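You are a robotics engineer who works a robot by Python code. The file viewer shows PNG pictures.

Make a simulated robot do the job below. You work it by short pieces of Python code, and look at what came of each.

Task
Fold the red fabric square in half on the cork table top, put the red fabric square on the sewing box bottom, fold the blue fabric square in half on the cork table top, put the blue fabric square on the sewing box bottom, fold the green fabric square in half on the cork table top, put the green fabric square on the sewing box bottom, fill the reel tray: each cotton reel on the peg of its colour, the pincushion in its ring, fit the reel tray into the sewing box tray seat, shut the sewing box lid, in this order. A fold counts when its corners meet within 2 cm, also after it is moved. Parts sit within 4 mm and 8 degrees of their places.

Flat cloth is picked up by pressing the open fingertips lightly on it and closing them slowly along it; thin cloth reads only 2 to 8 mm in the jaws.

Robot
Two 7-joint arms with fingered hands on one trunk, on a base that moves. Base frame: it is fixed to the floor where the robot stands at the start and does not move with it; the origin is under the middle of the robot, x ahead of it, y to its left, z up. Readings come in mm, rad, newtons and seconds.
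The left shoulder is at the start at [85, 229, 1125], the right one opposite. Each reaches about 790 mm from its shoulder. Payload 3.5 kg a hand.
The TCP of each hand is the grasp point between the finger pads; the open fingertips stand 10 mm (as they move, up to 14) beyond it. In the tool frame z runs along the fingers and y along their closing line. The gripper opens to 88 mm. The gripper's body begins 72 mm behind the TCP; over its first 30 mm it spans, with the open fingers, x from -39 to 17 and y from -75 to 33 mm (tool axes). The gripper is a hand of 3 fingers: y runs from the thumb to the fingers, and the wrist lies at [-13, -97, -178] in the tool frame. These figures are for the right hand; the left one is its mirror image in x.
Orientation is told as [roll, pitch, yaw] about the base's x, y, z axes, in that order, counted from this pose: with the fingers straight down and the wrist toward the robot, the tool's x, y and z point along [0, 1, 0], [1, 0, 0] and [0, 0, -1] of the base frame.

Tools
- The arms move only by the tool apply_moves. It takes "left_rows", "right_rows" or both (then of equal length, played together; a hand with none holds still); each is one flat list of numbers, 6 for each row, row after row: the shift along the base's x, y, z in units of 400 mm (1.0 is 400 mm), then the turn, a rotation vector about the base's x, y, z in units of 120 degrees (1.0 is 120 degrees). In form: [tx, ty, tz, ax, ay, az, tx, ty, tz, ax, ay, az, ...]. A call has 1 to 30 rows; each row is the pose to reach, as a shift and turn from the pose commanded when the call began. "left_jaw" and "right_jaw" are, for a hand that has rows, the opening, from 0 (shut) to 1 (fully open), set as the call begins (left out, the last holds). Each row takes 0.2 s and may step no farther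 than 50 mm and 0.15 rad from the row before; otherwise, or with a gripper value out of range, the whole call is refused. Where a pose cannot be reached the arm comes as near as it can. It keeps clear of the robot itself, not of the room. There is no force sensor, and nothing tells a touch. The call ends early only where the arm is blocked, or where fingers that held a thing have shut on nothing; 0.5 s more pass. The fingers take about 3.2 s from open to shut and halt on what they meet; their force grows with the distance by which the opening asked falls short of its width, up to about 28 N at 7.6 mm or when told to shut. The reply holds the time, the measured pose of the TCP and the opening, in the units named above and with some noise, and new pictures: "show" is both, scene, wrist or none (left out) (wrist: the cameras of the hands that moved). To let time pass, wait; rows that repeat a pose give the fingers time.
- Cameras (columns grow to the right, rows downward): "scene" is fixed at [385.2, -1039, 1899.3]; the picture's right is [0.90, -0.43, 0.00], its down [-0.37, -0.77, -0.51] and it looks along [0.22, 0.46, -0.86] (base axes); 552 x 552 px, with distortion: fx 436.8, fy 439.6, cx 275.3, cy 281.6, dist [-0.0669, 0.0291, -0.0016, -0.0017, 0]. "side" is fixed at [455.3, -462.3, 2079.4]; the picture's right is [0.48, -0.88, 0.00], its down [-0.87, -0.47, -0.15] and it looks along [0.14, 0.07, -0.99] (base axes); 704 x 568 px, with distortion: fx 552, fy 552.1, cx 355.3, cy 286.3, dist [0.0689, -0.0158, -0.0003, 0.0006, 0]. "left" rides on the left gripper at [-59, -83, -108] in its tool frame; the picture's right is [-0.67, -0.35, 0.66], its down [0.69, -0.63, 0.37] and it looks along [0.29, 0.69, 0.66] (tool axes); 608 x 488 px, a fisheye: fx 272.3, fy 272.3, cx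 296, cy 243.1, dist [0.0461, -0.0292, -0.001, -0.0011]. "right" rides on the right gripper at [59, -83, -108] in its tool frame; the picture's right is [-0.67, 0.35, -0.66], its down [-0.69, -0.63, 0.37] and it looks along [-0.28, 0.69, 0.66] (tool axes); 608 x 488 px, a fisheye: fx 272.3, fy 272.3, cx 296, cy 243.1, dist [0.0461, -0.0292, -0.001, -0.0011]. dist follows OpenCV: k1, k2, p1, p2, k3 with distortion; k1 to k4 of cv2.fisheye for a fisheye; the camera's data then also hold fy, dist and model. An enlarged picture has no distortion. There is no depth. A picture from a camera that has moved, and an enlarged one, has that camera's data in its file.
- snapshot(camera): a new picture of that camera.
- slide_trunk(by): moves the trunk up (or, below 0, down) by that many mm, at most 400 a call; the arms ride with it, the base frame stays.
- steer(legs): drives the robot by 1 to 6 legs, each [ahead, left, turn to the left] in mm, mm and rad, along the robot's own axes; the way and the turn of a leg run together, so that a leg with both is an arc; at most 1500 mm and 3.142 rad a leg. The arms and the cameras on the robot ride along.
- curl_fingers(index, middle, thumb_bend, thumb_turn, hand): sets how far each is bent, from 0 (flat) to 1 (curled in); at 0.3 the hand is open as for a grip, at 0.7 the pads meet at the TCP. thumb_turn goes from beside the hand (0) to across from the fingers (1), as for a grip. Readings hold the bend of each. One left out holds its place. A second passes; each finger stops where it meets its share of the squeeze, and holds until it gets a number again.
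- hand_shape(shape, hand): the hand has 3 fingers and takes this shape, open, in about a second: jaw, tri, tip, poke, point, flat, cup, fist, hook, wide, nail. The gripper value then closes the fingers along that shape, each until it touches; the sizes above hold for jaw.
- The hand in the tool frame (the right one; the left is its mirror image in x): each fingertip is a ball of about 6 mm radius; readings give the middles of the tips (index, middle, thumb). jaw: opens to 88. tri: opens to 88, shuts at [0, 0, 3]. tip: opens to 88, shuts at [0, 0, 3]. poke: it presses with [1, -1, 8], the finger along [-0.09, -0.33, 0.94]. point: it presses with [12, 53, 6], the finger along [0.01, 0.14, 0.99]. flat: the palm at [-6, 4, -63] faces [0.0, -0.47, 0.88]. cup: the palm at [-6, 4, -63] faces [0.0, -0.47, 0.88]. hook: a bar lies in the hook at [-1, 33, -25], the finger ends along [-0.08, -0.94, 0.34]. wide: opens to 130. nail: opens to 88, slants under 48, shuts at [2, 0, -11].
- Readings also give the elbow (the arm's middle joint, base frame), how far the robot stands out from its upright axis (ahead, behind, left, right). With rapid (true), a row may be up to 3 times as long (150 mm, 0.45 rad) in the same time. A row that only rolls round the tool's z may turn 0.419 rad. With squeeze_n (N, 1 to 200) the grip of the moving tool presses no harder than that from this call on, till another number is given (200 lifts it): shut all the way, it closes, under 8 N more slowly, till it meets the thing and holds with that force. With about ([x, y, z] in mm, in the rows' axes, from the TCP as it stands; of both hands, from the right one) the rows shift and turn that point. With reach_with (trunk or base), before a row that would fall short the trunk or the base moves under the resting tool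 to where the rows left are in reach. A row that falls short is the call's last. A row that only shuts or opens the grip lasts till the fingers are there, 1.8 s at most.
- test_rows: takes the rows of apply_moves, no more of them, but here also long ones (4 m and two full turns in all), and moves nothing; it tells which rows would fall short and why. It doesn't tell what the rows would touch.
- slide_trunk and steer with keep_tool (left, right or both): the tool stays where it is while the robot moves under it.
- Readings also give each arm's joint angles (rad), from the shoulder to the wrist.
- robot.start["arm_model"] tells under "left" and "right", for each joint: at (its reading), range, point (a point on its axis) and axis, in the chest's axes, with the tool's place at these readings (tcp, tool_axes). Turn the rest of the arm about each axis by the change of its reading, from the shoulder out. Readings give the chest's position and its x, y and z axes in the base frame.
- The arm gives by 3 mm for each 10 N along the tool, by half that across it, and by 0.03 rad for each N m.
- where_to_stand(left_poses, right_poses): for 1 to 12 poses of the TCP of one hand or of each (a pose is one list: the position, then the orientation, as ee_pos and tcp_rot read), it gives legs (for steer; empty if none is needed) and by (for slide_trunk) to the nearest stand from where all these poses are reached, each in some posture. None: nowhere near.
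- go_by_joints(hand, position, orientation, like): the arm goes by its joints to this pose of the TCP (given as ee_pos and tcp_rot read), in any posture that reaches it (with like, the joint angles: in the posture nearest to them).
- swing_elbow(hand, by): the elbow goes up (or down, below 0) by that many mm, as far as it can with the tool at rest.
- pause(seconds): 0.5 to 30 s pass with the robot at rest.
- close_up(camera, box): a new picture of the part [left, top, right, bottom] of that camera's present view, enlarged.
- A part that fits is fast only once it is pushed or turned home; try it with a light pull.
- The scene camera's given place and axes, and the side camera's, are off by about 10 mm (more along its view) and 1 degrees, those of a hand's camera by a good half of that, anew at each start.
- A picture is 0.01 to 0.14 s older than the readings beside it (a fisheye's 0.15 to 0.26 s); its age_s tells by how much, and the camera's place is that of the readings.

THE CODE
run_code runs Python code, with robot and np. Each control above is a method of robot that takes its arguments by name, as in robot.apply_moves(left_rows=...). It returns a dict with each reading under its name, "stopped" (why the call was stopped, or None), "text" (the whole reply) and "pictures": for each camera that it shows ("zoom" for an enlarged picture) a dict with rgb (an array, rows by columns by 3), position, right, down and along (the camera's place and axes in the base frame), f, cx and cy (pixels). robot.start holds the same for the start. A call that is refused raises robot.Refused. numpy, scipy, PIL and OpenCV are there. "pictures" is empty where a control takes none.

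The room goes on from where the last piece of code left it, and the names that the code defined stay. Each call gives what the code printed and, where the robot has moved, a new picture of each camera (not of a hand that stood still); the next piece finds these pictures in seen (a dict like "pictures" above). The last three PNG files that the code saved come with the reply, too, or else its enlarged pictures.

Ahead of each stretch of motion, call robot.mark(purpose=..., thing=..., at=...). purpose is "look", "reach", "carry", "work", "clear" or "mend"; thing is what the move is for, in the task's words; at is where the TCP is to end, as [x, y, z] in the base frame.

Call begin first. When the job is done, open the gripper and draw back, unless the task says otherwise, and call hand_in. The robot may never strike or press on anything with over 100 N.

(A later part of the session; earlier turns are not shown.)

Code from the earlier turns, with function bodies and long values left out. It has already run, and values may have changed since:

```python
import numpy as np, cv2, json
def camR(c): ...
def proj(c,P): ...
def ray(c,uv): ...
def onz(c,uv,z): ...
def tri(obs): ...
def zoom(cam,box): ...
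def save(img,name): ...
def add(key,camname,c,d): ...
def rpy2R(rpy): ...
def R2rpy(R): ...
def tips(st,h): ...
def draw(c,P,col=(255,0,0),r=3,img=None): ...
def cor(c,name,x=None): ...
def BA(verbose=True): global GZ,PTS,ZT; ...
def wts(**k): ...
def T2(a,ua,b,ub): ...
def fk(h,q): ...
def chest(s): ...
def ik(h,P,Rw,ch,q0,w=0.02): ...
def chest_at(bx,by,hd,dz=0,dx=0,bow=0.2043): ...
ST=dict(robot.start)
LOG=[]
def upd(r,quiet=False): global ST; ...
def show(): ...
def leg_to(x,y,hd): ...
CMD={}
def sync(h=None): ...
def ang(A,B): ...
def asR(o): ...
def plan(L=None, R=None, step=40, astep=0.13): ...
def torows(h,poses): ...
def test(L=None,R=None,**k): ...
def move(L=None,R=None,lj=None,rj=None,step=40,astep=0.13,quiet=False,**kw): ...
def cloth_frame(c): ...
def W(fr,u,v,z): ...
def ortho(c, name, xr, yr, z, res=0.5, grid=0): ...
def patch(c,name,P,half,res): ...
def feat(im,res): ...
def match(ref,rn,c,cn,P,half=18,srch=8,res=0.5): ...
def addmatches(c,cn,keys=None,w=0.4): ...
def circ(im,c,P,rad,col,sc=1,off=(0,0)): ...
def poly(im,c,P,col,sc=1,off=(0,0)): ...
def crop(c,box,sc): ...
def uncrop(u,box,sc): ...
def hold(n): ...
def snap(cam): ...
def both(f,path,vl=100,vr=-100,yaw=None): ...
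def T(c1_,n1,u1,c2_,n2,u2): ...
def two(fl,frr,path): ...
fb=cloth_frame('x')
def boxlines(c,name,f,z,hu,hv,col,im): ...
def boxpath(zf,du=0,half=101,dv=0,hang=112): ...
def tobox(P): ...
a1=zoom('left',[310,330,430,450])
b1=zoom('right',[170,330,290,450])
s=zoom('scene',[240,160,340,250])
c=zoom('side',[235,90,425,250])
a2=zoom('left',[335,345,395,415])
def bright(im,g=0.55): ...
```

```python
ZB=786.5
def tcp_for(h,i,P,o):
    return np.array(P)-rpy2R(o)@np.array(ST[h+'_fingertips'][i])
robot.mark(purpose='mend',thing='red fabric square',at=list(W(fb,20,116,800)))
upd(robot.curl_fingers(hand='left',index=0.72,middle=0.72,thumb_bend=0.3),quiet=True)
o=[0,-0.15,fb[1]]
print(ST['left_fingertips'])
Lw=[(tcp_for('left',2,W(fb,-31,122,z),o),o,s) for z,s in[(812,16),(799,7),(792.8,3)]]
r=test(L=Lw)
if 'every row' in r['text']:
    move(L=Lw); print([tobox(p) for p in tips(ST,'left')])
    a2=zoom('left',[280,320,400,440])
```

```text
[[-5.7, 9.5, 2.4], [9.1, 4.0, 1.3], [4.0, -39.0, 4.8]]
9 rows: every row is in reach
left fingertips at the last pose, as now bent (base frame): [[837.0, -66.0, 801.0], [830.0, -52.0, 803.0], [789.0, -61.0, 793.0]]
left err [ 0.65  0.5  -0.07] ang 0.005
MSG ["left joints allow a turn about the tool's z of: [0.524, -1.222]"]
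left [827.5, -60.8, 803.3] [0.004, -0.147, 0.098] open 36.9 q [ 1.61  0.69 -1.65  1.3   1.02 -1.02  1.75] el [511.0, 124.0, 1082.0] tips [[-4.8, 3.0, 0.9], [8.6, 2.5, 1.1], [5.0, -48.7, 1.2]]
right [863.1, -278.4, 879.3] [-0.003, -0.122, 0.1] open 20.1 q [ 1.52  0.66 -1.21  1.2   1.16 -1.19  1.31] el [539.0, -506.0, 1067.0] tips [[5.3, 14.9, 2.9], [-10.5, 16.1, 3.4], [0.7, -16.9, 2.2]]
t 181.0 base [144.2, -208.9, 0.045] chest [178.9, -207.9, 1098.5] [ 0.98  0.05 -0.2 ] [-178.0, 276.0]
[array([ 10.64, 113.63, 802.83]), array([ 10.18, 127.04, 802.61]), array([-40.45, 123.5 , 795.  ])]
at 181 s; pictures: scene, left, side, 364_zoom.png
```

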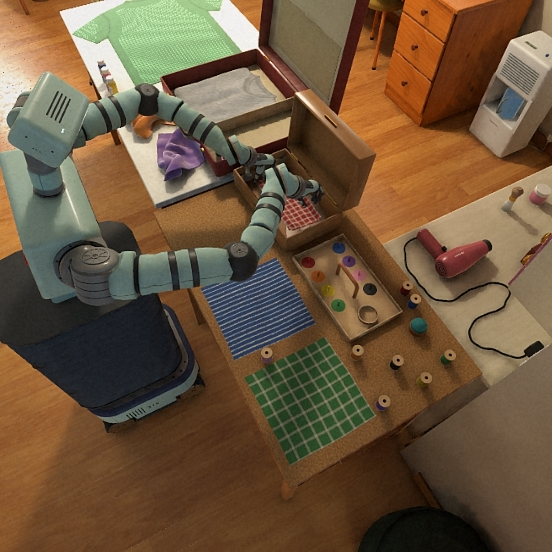

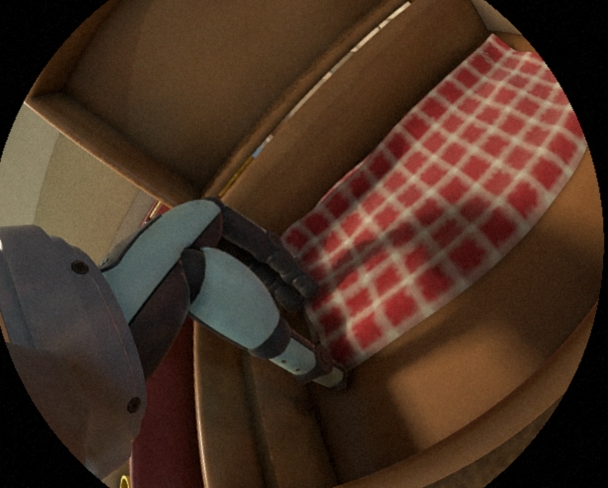

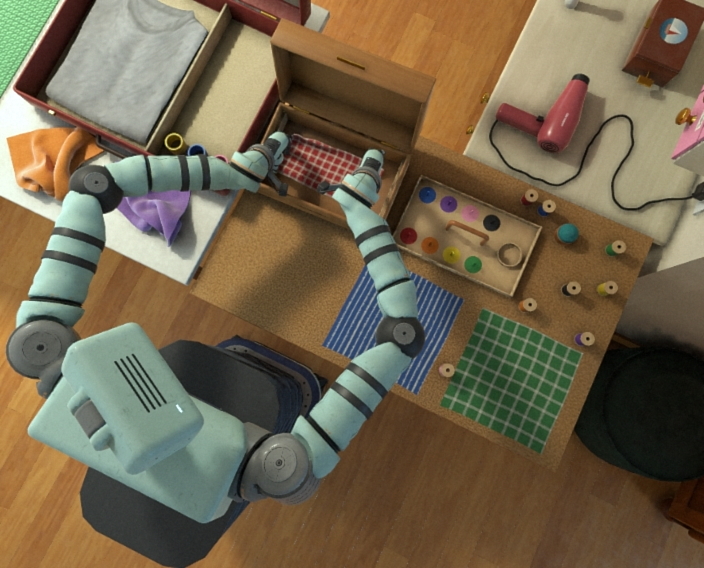

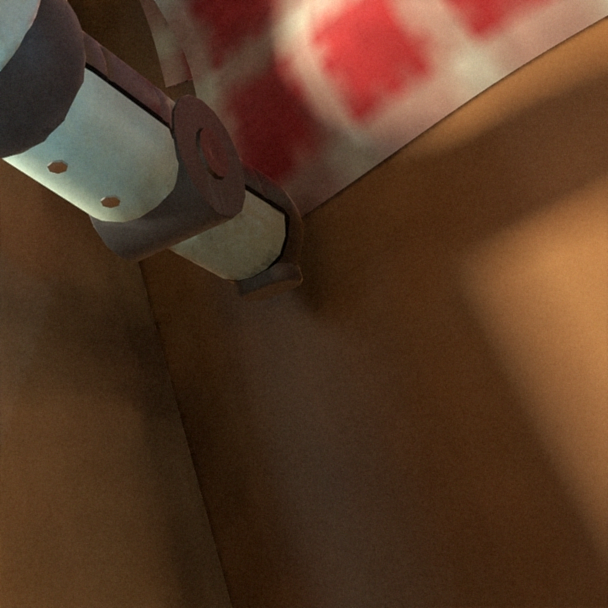

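```python
move(L=[(tcp_for('left',2,W(fb,u,v,z),o),o,s) for u,v,z,s in[(-33,123,796,5),(-33,123,792.3,2)]],quiet=True)
print([tobox(p) for p in tips(ST,'left')])
p=CMD['left'][0]; d=W(fb,25,2,0)-W(fb,0,0,0)
move(L=[(p+d,None,4)]); print([tobox(p) for p in tips(ST,'left')])
move(L=[(p+d+[0,0,8],None,4),(W(fb,0,101,885),[0,-.12,fb[1]],18)],quiet=True)
a2=zoom('left',[320,310,400,400]); save(bright(a2['rgb']),'a0.png')
```

```text
left err [ 0.86  1.   -0.36] ang 0.005
MSG ["left joints allow a turn about the tool's z of: [0.524, -1.047]"]
[array([ 19.03, 114.11, 799.93]), array([ 18.57, 127.51, 799.71]), array([-32.06, 123.97, 792.1 ])]
left err [0.18 0.53 0.04] ang 0.003
MSG ["left joints allow a turn about the tool's z of: [0.349, -0.873]"]
left [859.8, -55.5, 800.8] [-0.002, -0.152, 0.098] open 37.8 q [ 1.6   0.61 -1.63  1.08  1.07 -0.91  1.59] el [516.0, 103.0, 1072.0] tips [[-4.8, 3.0, 0.9], [8.6, 2.5, 1.1], [4.8, -50.1, 0.7]]
right [863.0, -278.5, 879.4] [-0.003, -0.122, 0.1] open 20.1 q [ 1.52  0.66 -1.21  1.2   1.16 -1.19  1.31] el [539.0, -506.0, 1067.0] tips [[5.3, 14.9, 2.9], [-10.5, 16.1, 3.4], [0.7, -16.9, 2.2]]
t 184.3 base [144.2, -208.9, 0.045] chest [178.8, -207.9, 1098.5] [ 0.98  0.05 -0.2 ] [-178.0, 276.0]
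[array([ 43.3 , 115.7 , 800.37]), array([ 42.86, 129.1 , 800.07]), array([ -9.2 , 125.37, 792.51])]
left err [-0.22 -0.4  -0.2 ] ang 0.002
MSG ["left joints allow a turn about the tool's z of: [1.571, -1.222]"]
at 186 s; pictures: scene, left, side, a0.png
```

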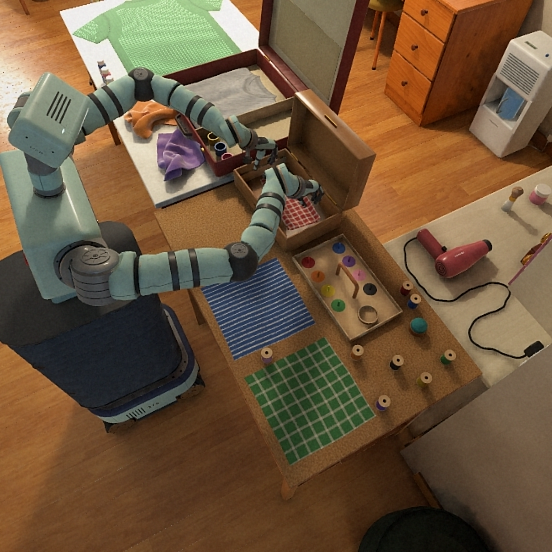

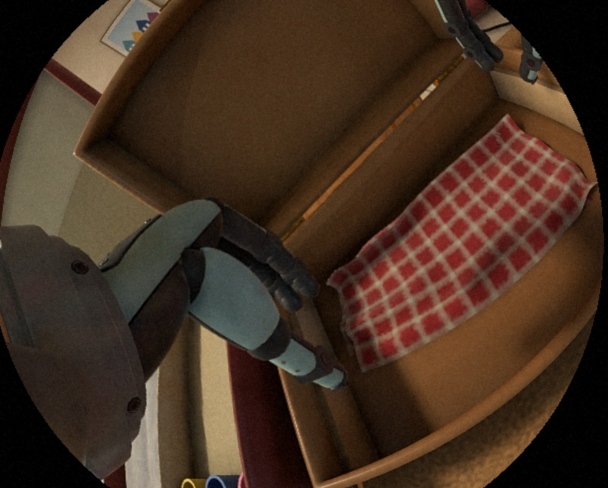

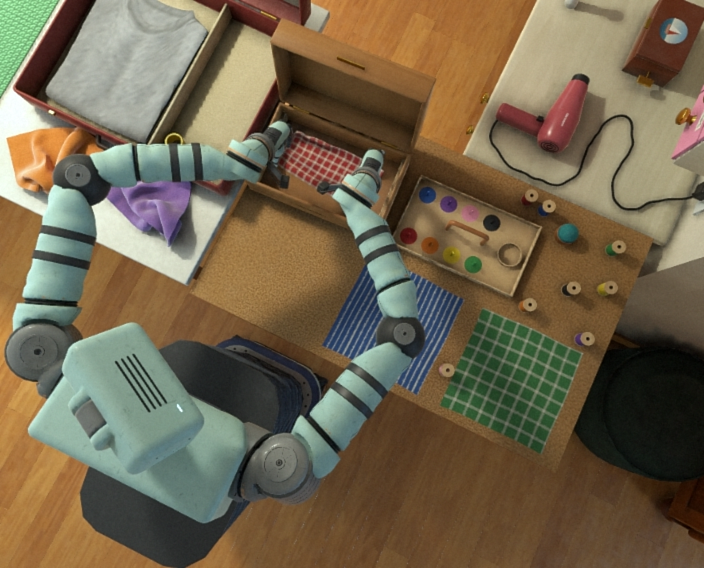

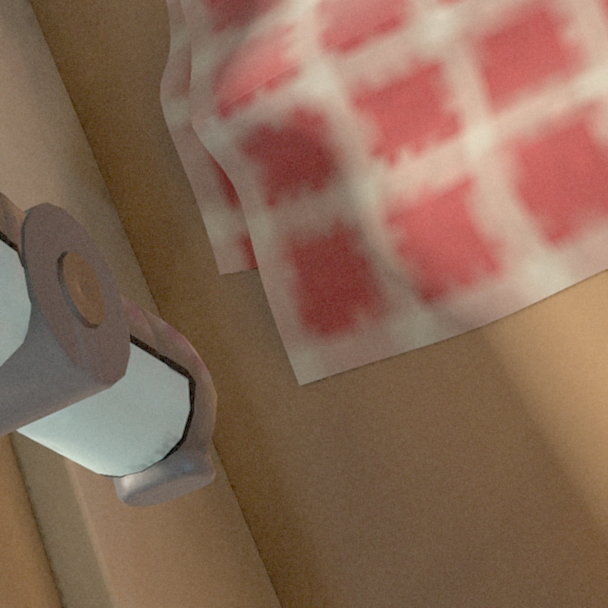

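```python
show()
p=onz(cor(a2,'left'),[(300,385),(220,274)],787)
print(p, [tobox(x) for x in p], np.linalg.norm(p[0]-p[1]))
import inspect
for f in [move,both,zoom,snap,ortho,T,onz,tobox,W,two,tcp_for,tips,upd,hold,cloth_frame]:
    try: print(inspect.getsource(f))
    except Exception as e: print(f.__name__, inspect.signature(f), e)
s1=snap('left'); s2=snap('right')
save(s1['rgb'],'s1.png') if False else None
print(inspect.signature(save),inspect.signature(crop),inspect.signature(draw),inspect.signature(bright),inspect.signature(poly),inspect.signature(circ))
```

```text
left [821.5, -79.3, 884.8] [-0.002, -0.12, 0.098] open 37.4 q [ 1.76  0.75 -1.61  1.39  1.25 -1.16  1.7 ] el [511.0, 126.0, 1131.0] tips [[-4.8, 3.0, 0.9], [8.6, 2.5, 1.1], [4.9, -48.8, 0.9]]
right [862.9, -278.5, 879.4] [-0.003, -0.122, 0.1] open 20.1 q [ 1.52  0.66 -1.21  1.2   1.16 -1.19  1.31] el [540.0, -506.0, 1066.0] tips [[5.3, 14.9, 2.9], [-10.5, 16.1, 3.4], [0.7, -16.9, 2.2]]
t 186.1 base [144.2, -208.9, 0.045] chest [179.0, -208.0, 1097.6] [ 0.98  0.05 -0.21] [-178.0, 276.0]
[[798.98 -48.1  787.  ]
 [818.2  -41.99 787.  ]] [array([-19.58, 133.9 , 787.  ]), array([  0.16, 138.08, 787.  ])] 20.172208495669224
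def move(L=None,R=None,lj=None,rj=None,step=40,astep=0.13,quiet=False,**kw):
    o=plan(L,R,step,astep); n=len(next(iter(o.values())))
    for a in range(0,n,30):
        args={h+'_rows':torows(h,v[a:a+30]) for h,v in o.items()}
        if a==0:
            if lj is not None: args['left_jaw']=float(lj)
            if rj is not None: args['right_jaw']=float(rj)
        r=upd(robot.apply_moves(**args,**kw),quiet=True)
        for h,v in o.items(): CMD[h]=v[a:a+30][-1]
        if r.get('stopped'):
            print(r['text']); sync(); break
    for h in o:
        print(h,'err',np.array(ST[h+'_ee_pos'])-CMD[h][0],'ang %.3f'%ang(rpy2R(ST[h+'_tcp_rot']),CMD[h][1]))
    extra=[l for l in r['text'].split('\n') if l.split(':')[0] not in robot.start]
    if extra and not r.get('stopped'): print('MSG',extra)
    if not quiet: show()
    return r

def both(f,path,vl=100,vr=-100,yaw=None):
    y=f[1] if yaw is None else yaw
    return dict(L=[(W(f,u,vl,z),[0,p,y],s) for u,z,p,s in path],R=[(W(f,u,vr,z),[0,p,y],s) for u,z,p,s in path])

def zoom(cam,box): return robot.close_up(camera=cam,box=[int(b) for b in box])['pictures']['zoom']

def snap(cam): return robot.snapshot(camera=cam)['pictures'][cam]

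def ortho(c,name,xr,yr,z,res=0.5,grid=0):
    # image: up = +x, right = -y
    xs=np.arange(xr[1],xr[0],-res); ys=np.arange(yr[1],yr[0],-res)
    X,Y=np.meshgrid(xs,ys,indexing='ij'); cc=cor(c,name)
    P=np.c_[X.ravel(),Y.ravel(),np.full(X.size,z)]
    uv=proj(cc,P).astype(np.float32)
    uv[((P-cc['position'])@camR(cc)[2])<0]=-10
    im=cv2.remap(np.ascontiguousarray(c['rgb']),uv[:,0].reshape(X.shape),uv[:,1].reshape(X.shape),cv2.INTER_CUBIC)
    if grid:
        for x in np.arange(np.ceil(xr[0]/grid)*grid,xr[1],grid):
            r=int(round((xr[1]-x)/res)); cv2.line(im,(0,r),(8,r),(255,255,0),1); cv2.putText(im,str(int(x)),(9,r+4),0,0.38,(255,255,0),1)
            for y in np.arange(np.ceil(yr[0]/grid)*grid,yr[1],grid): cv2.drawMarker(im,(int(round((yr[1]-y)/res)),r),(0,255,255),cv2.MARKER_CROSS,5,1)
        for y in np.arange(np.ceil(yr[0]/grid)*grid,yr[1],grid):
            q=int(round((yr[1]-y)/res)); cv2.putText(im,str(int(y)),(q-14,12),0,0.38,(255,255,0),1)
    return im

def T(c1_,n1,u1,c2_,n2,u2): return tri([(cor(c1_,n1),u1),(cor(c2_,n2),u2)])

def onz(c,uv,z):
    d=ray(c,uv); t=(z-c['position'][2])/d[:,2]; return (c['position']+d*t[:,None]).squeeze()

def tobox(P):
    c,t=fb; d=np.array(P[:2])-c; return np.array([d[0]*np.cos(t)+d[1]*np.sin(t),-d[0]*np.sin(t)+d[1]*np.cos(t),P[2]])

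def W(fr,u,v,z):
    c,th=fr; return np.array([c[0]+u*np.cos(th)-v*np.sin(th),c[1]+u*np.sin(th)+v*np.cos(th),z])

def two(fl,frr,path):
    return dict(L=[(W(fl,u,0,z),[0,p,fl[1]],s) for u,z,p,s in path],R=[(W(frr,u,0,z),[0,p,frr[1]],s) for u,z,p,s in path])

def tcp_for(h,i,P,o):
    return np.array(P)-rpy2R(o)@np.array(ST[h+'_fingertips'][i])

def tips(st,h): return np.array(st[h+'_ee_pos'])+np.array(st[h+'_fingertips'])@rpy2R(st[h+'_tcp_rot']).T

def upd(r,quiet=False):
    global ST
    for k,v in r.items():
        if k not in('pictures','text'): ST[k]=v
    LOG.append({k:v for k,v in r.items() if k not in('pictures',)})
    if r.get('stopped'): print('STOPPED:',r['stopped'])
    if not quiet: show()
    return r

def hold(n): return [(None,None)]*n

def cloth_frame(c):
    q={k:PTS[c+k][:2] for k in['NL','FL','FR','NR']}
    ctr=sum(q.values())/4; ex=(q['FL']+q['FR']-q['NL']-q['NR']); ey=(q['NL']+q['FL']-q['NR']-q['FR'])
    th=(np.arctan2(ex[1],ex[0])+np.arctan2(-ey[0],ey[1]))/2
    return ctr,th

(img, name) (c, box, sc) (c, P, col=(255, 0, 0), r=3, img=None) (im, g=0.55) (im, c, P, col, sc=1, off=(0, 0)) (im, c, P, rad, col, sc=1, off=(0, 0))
at 186 s; pictures: none, as the robot has not moved
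```

```python
save(bright(s1['rgb']),'s1.png'); save(bright(s2['rgb']),'s2.png'); save(bright(a2['rgb']),'a2.png')
```

```text
at 186 s; pictures: s1.png, s2.png, a2.png
```

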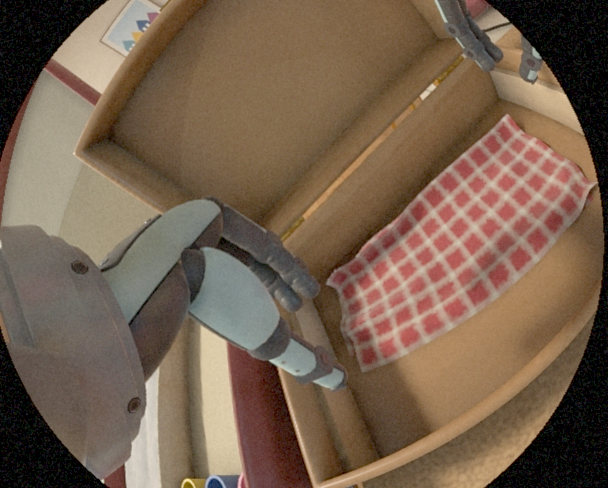

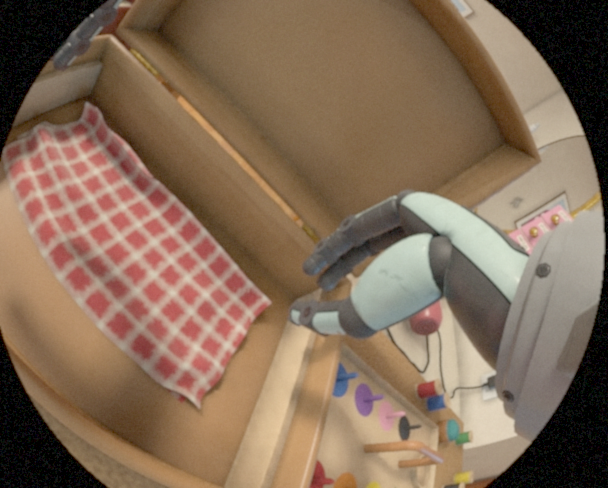

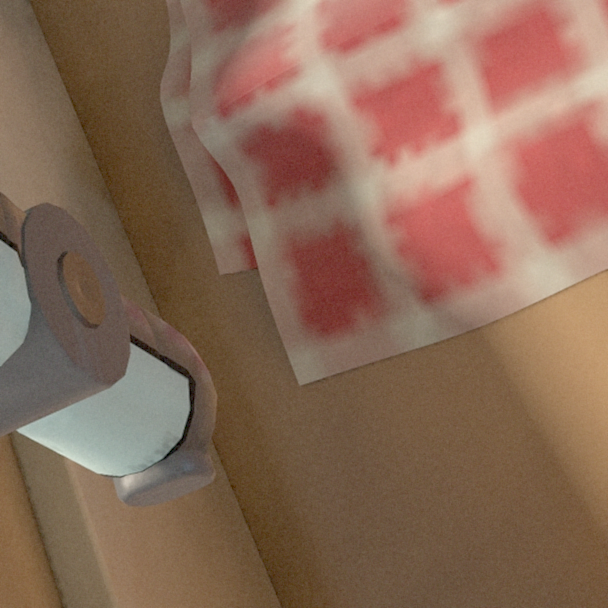

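```python
print(proj(cor(s2,'right'),np.array([[799,-48,787],[818,-42,787.]])))
z1=zoom('right',[0,100,100,200]); save(bright(z1['rgb']),'z1.png')
z2=zoom('left',[310,260,420,380]); save(bright(z2['rgb']),'z2.png')
s3=snap('side'); print(proj(cor(s3,'side'),np.array([[799,-48,787],[818,-42,787.]])))
z3=zoom('left',[490,100,607,230]); save(bright(z3['rgb']),'z3.png')
```

```text
[[ -0.43 148.95]
 [ 15.82 135.21]]
[[275.53 163.3 ]
 [277.21 155.65]]
at 186 s; pictures: z1.png, z2.png, z3.png
```

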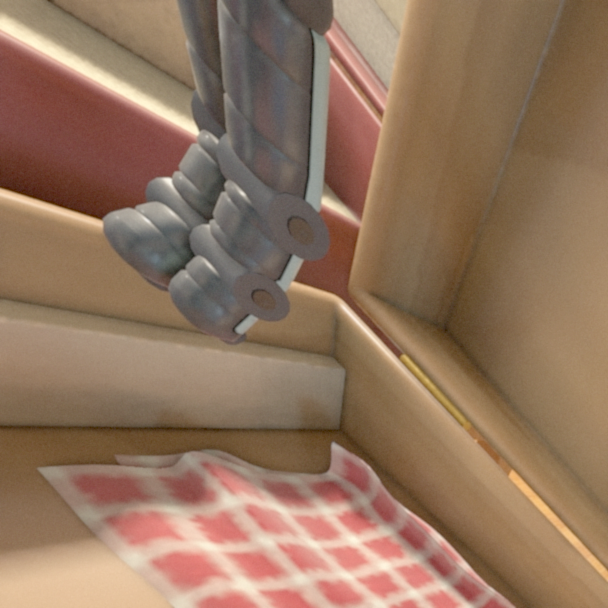

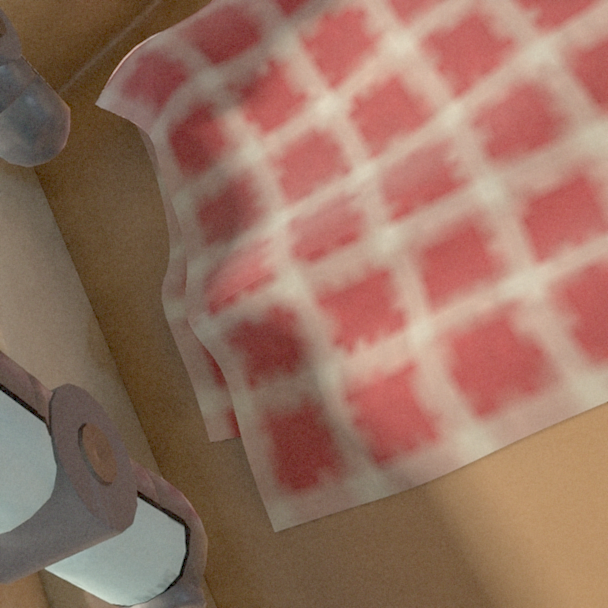

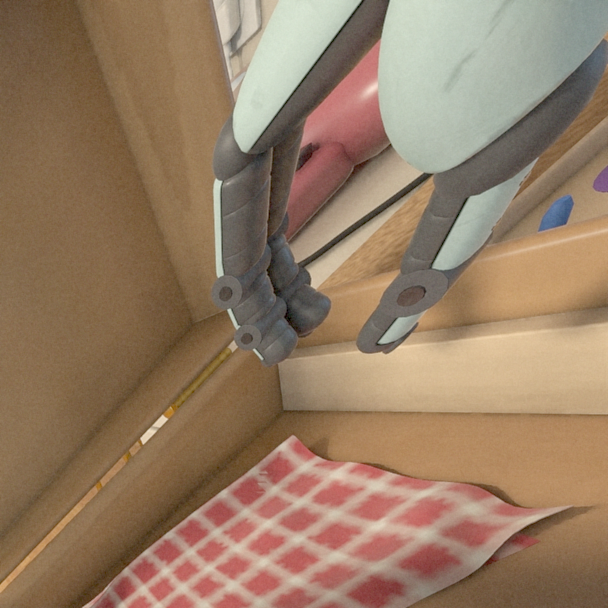

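```python
t_=T(z1,'right',(38,467),z2,'left',(275,531)); b_=T(z1,'right',(115,457),z2,'left',(209,441))
print(t_,b_)
t_=t_[0] if isinstance(t_,tuple) else t_; b_=b_[0] if isinstance(b_,tuple) else b_
print(tobox(t_),tobox(b_),np.linalg.norm(t_-b_))
for l in LOG[-8:]:
    print({k:l.get(k) for k in ['time','left_ee_pos']}, l.get('left_fingertips'))
print(LOG[-1].keys())
```

```text
(array([800.5 , -46.46, 783.97]), array([0.37, 0.37])) (array([820.74, -38.71, 781.08]), array([0.23, 0.23]))
[-17.9  135.39 783.97] [  3.   141.08 781.08] 21.859313819088744
{'time': None, 'left_ee_pos': [747.9, -85.5, 984.6]} [[-7.1, 1.2, 3.0], [9.2, -0.3, 3.8], [-0.1, -8.5, 2.9]]
{'time': None, 'left_ee_pos': [873.7, -72.7, 802.4]} [[-7.1, 1.2, 3.0], [9.2, -0.3, 3.8], [-0.1, -8.5, 2.9]]
{'time': None, 'left_ee_pos': [841.8, -76.2, 880.2]} [[-4.7, 16.6, 2.2], [8.7, 16.8, 3.1], [-0.7, -16.2, 1.6]]
{'time': None, 'left_ee_pos': [842.1, -76.2, 879.7]} [[-5.7, 9.5, 2.4], [9.1, 4.0, 1.3], [4.0, -39.0, 4.8]]
{'time': None, 'left_ee_pos': [827.5, -60.8, 803.3]} [[-4.8, 3.0, 0.9], [8.6, 2.5, 1.1], [5.0, -48.7, 1.2]]
{'time': None, 'left_ee_pos': [835.8, -59.5, 800.4]} [[-4.8, 3.0, 0.9], [8.6, 2.5, 1.1], [5.0, -48.7, 1.2]]
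{'time': None, 'left_ee_pos': [859.8, -55.5, 800.8]} [[-4.8, 3.0, 0.9], [8.6, 2.5, 1.1], [4.8, -50.1, 0.7]]
{'time': None, 'left_ee_pos': [821.5, -79.3, 884.8]} [[-4.8, 3.0, 0.9], [8.6, 2.5, 1.1], [4.9, -48.8, 0.9]]
dict_keys(['stopped', 'text', 't', 'left_ee_pos', 'left_tcp_rot', 'left_opening', 'left_shape', 'left_bend', 'left_fingertips', 'left_joint angles', 'left_elbow', 'right_ee_pos', 'right_tcp_rot', 'right_opening', 'right_shape', 'right_bend', 'right_fingertips', 'right_joint angles', 'right_elbow', "left joints allow a turn about the tool's z of", 'trunk travel left (down, up)', 'robot x, y, heading', 'stands out', 'chest position', 'chest axes'])
at 186 s; pictures: none, as the robot has not moved
```

```python
o=[0,-.2,fb[1]]
P0=tcp_for('left',2,W(fb,-12,125,790.0),o); print(P0,tobox(P0))
robot.mark(purpose='mend',thing='red fabric square',at=list(map(float,P0)))
move(L=[(P0+[0,0,22],o,22),(P0+[0,0,5],o,9),(P0,o,3)],quiet=True)
print(tips(ST,'left'), tobox(tips(ST,'left')[2]))
z1=zoom('right',[0,100,100,200]); save(bright(z1['rgb']),'z1.png')
z2=zoom('left',[290,300,420,430]); save(bright(z2['rgb']),'z2.png')
```

```text
[855.3  -56.36 800.58] [ 35.65 120.1  800.58]
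left err [-0.5  -0.04  2.42] ang 0.004
MSG ["left joints allow a turn about the tool's z of: [0.524, -1.047]"]
[[858.37 -60.87 802.71]
 [856.62 -47.58 802.39]
 [806.07 -55.46 792.61]] [-13.25 125.87 792.61]
at 188 s; pictures: scene, left, side, z1.png, z2.png
```

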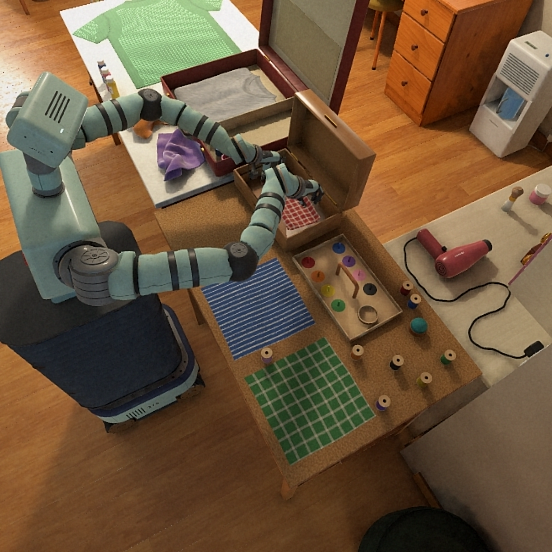

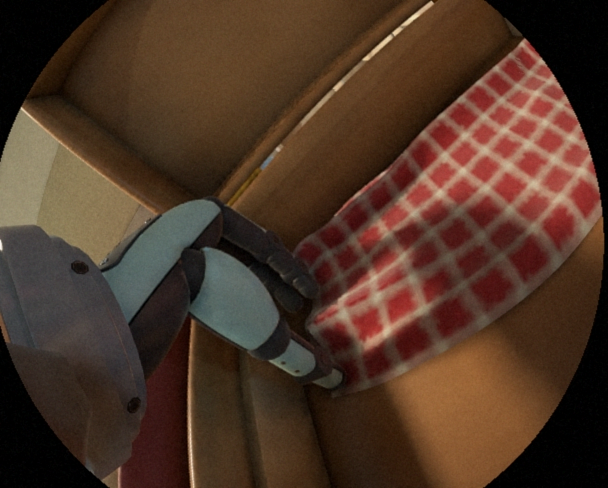

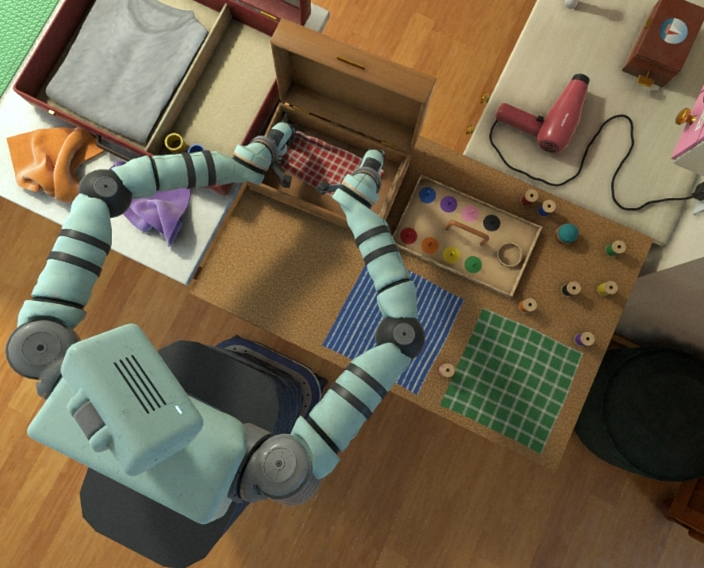

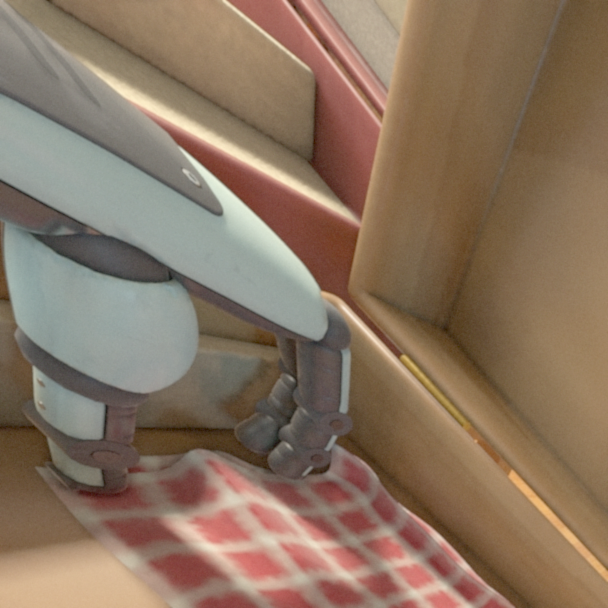

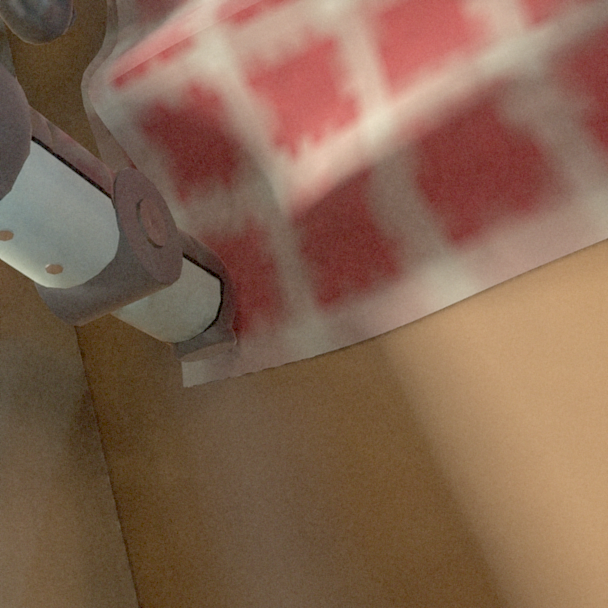

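```python
d=W(fb,14,3,0)-W(fb,0,0,0)
P1=P0+d+[0,0,0.7]
move(L=[(P1,o,2.5)],quiet=True)
print(tobox(tips(ST,'left')[2]))
z2=zoom('left',[290,300,420,430]); save(bright(z2['rgb']),'z2.png')
robot.mark(purpose='clear',thing='red fabric square',at=list(map(float,W(fb,10,101,880))))
move(L=[(P1+[0,0,14],o,7),(W(fb,10,101,880),[0,-.12,fb[1]],22)],quiet=True)
z1=zoom('right',[0,100,100,200]); save(bright(z1['rgb']),'z1.png')
z3=zoom('left',[310,280,420,400]); save(bright(z3['rgb']),'z3.png')
```

```text
left err [-0.64 -0.22  1.12] ang 0.006
MSG ["left joints allow a turn about the tool's z of: [0.349, -0.873]"]
[ -2.16 128.56 792.54]
left err [-0.97  0.11  0.3 ] ang 0.004
MSG ["left joints allow a turn about the tool's z of: [1.571, -1.222]"]
at 191 s; pictures: scene, left, side, z2.png, z1.png, z3.png
```

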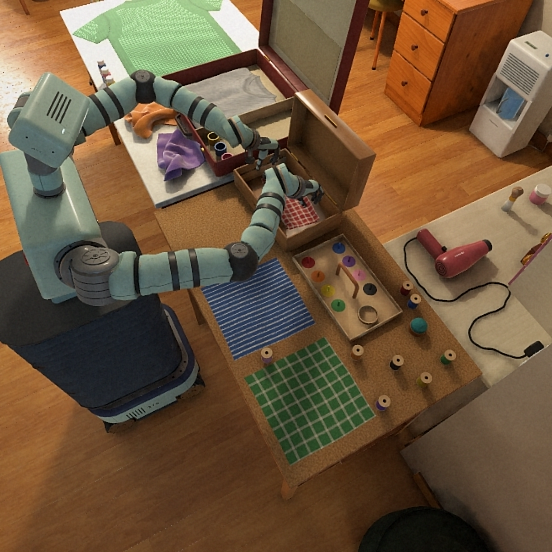

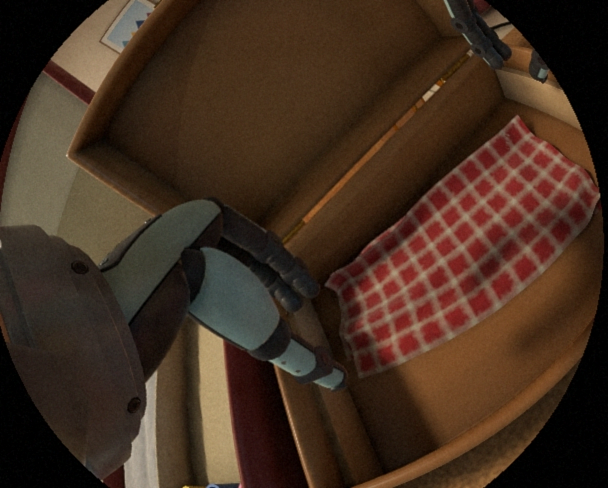

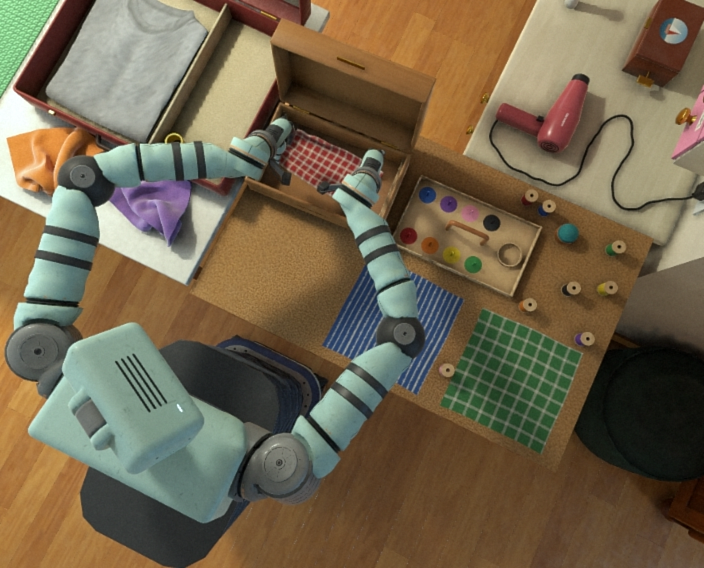

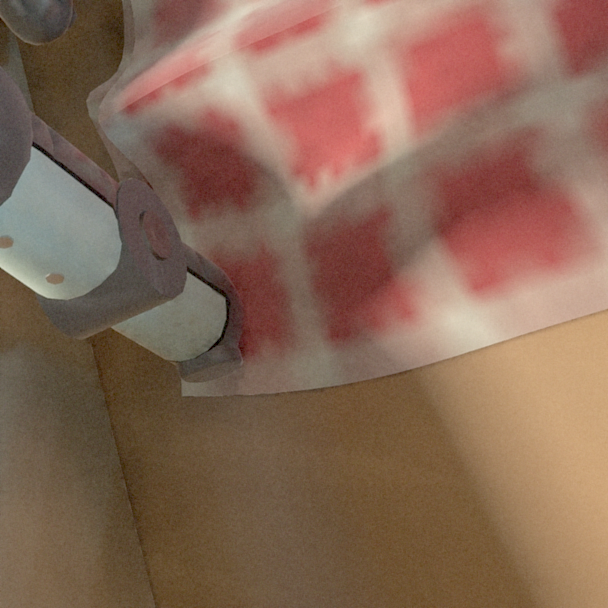

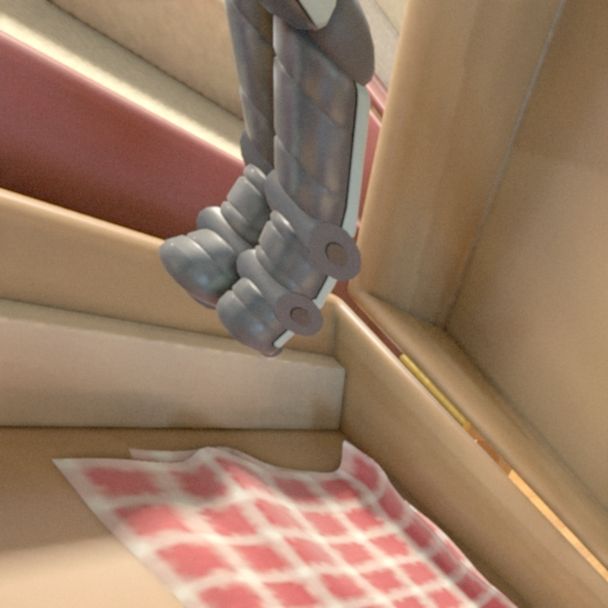

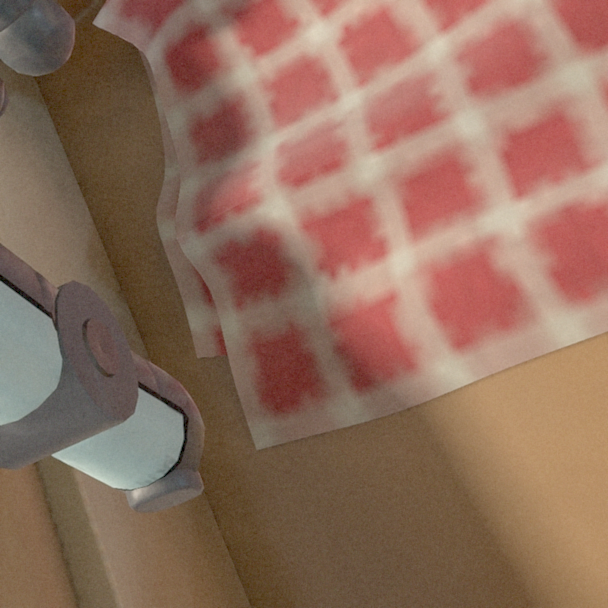

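```python
t_=T(z1,'right',(51,459),z3,'left',(257,450)); b_=T(z1,'right',(130,450),z3,'left',(197,358))
print(t_,b_); t_=t_[0]; b_=b_[0]
print(tobox(t_),tobox(b_),np.linalg.norm(t_-b_))
for zz in (784,785,786,787):
    p=onz(cor(z3,'left'),[(257,450),(197,358)],zz); print(zz,tobox(p[0]),tobox(p[1]),np.linalg.norm(p[0]-p[1]))
s1=snap('left'); s2=snap('right')
save(bright(np.hstack([ortho(s1,'left',(740,940),(-330,-10),786,0.5,20)])),'o1.png')
save(bright(np.hstack([ortho(s2,'right',(740,940),(-330,-10),786,0.5,20)])),'o2.png')
```

```text
(array([804.75, -42.7 , 783.73]), array([0.47, 0.47])) (array([825.44, -35.93, 781.68]), array([0.44, 0.44]))
[-13.3  138.7  783.73] [  7.95 143.38 781.68] 21.857980274002905
784 [-13.9  138.49 784.  ] [  6.33 142.11 784.  ] 20.557053537808567
785 [-14.29 138.   785.  ] [  5.85 141.6  785.  ] 20.45466933498414
786 [-14.67 137.51 786.  ] [  5.37 141.1  786.  ] 20.352285132159604
787 [-15.05 137.02 787.  ] [  4.88 140.59 787.  ] 20.24990092933529
at 191 s; pictures: o1.png, o2.png
```

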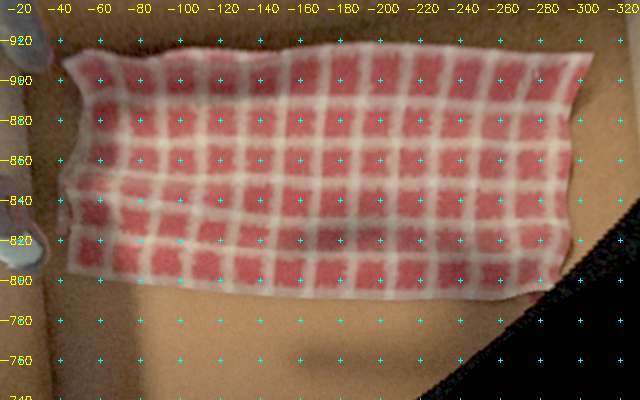

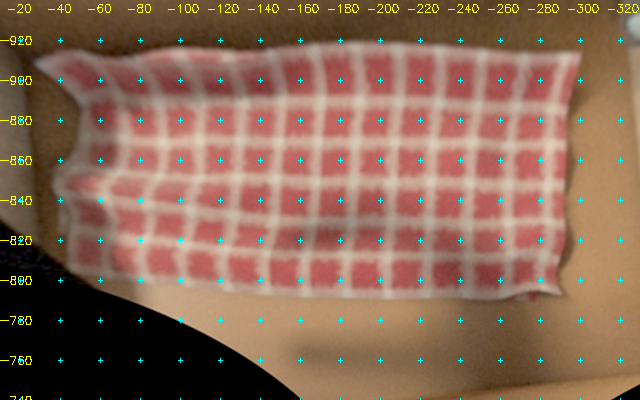

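```python
z4=zoom('left',[305,255,385,335]); save(bright(z4['rgb']),'z4.png')
z5=zoom('right',[20,85,110,175]); save(bright(z5['rgb']),'z5.png')
f_=T(z1,'right',(343,441),z3,'left',(95,25)); print(f_,tobox(f_[0]))
f_=T(z1,'right',(208,447),z3,'left',(178,237)); print(f_,tobox(f_[0]))
z6=zoom('side',[265,110,385,230]); save(bright(z6['rgb']),'z6.png')
```

```text
(array([884.78, -56.13, 812.24]), array([0.39, 0.39])) [ 65.   117.41 812.24]
(array([839.33, -51.09, 800.13]), array([0.4, 0.4])) [ 20.28 126.93 800.13]
at 191 s; pictures: z4.png, z5.png, z6.png
```

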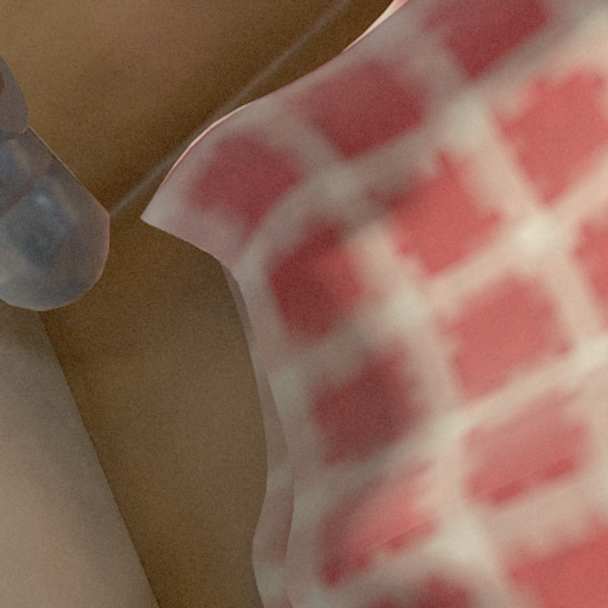

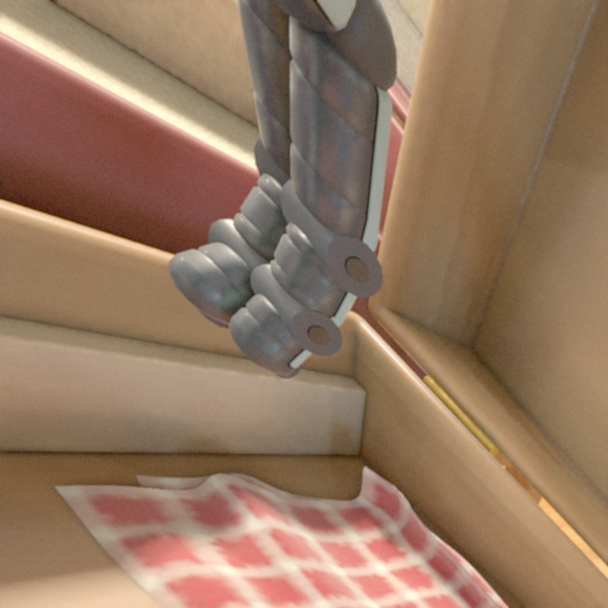

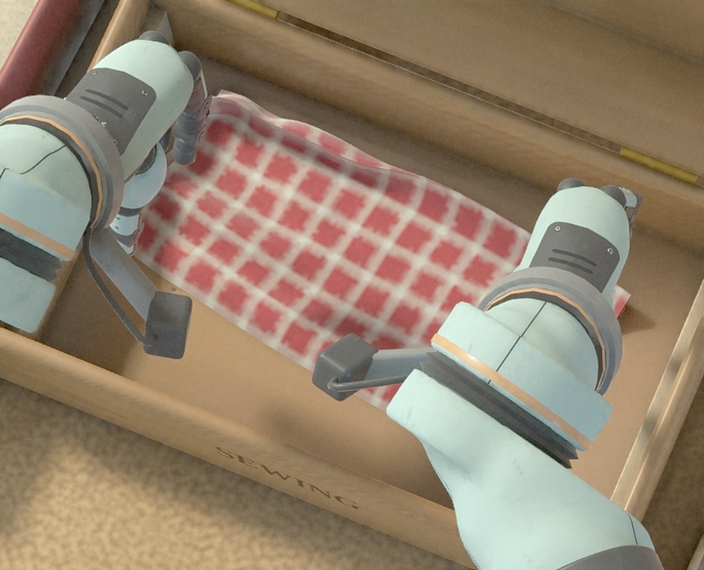

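```python
robot.mark(purpose='mend',thing='red fabric square',at=list(map(float,W(fb,-37,122,794))))
upd(robot.curl_fingers(index=.3,middle=.3,thumb_bend=1.0,hand='left'),quiet=True)
o=[0,0,fb[1]]
move(L=[(W(fb,-37,122,822),o,16)],quiet=True)
print(ST['left_fingertips'],ST['left_bend'])
tp=np.array(ST['left_fingertips']); mid=(tp[0]+tp[1])/2
P0=W(fb,12,124,791.8)-rpy2R(o)@mid; print(tobox(P0))
z1=zoom('right',[0,100,100,200]); save(bright(z1['rgb']),'z1.png')
```

```text
left err [-0.02  0.27 -0.5 ] ang 0.006
MSG ["left joints allow a turn about the tool's z of: [1.745, -1.396]"]
[[-4.7, 45.1, 3.2], [8.6, 36.4, 7.2], [-8.0, 22.3, -16.9]] [0.33, 0.41, 0.88, 1.0]
[-28.75 122.05 797.  ]
at 194 s; pictures: scene, left, side, z1.png
```

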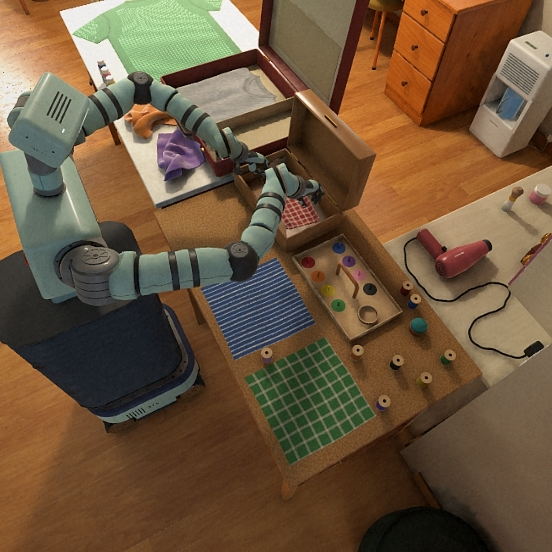

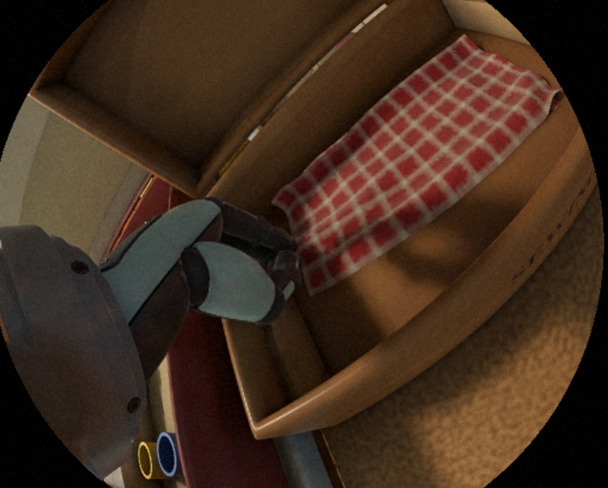

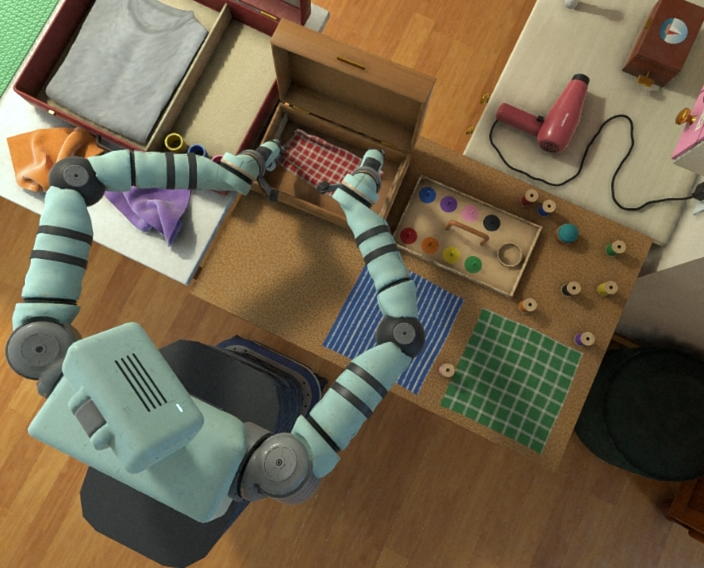

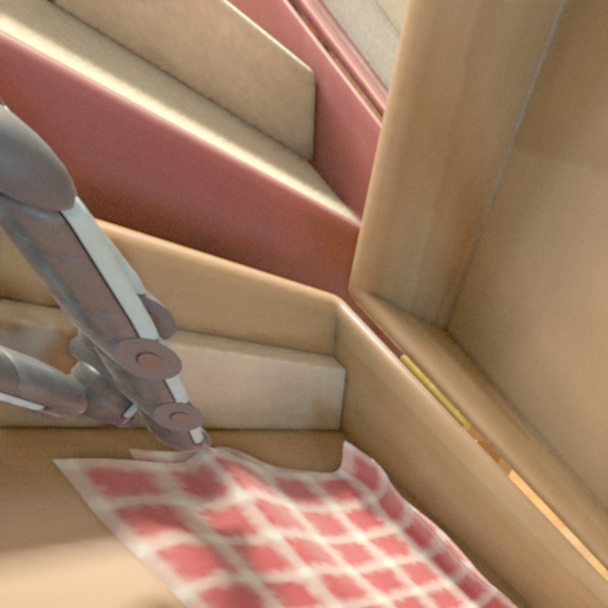

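```python
move(L=[(W(fb,-33,122,806),o,8)],quiet=True)
print(ST['left_fingertips'],ST['left_bend'])
print([tobox(p) for p in tips(ST,'left')])
z1=zoom('right',[0,100,100,200]); save(bright(z1['rgb']),'z1.png')
z3=zoom('left',[250,220,370,340]); save(bright(z3['rgb']),'z3.png')
```

```text
left err [ 0.1   0.17 -0.4 ] ang 0.004
MSG ["left joints allow a turn about the tool's z of: [0.524, -1.396]"]
[[-4.2, 44.4, 4.4], [9.1, 48.3, 4.0], [1.7, 24.8, -18.8]] [0.34, 0.3, 1.0, 0.96]
[array([ 11.51, 117.81, 801.3 ]), array([ 15.45, 131.09, 801.68]), array([ -8.12, 123.82, 824.45])]
at 195 s; pictures: scene, left, side, z1.png, z3.png
```

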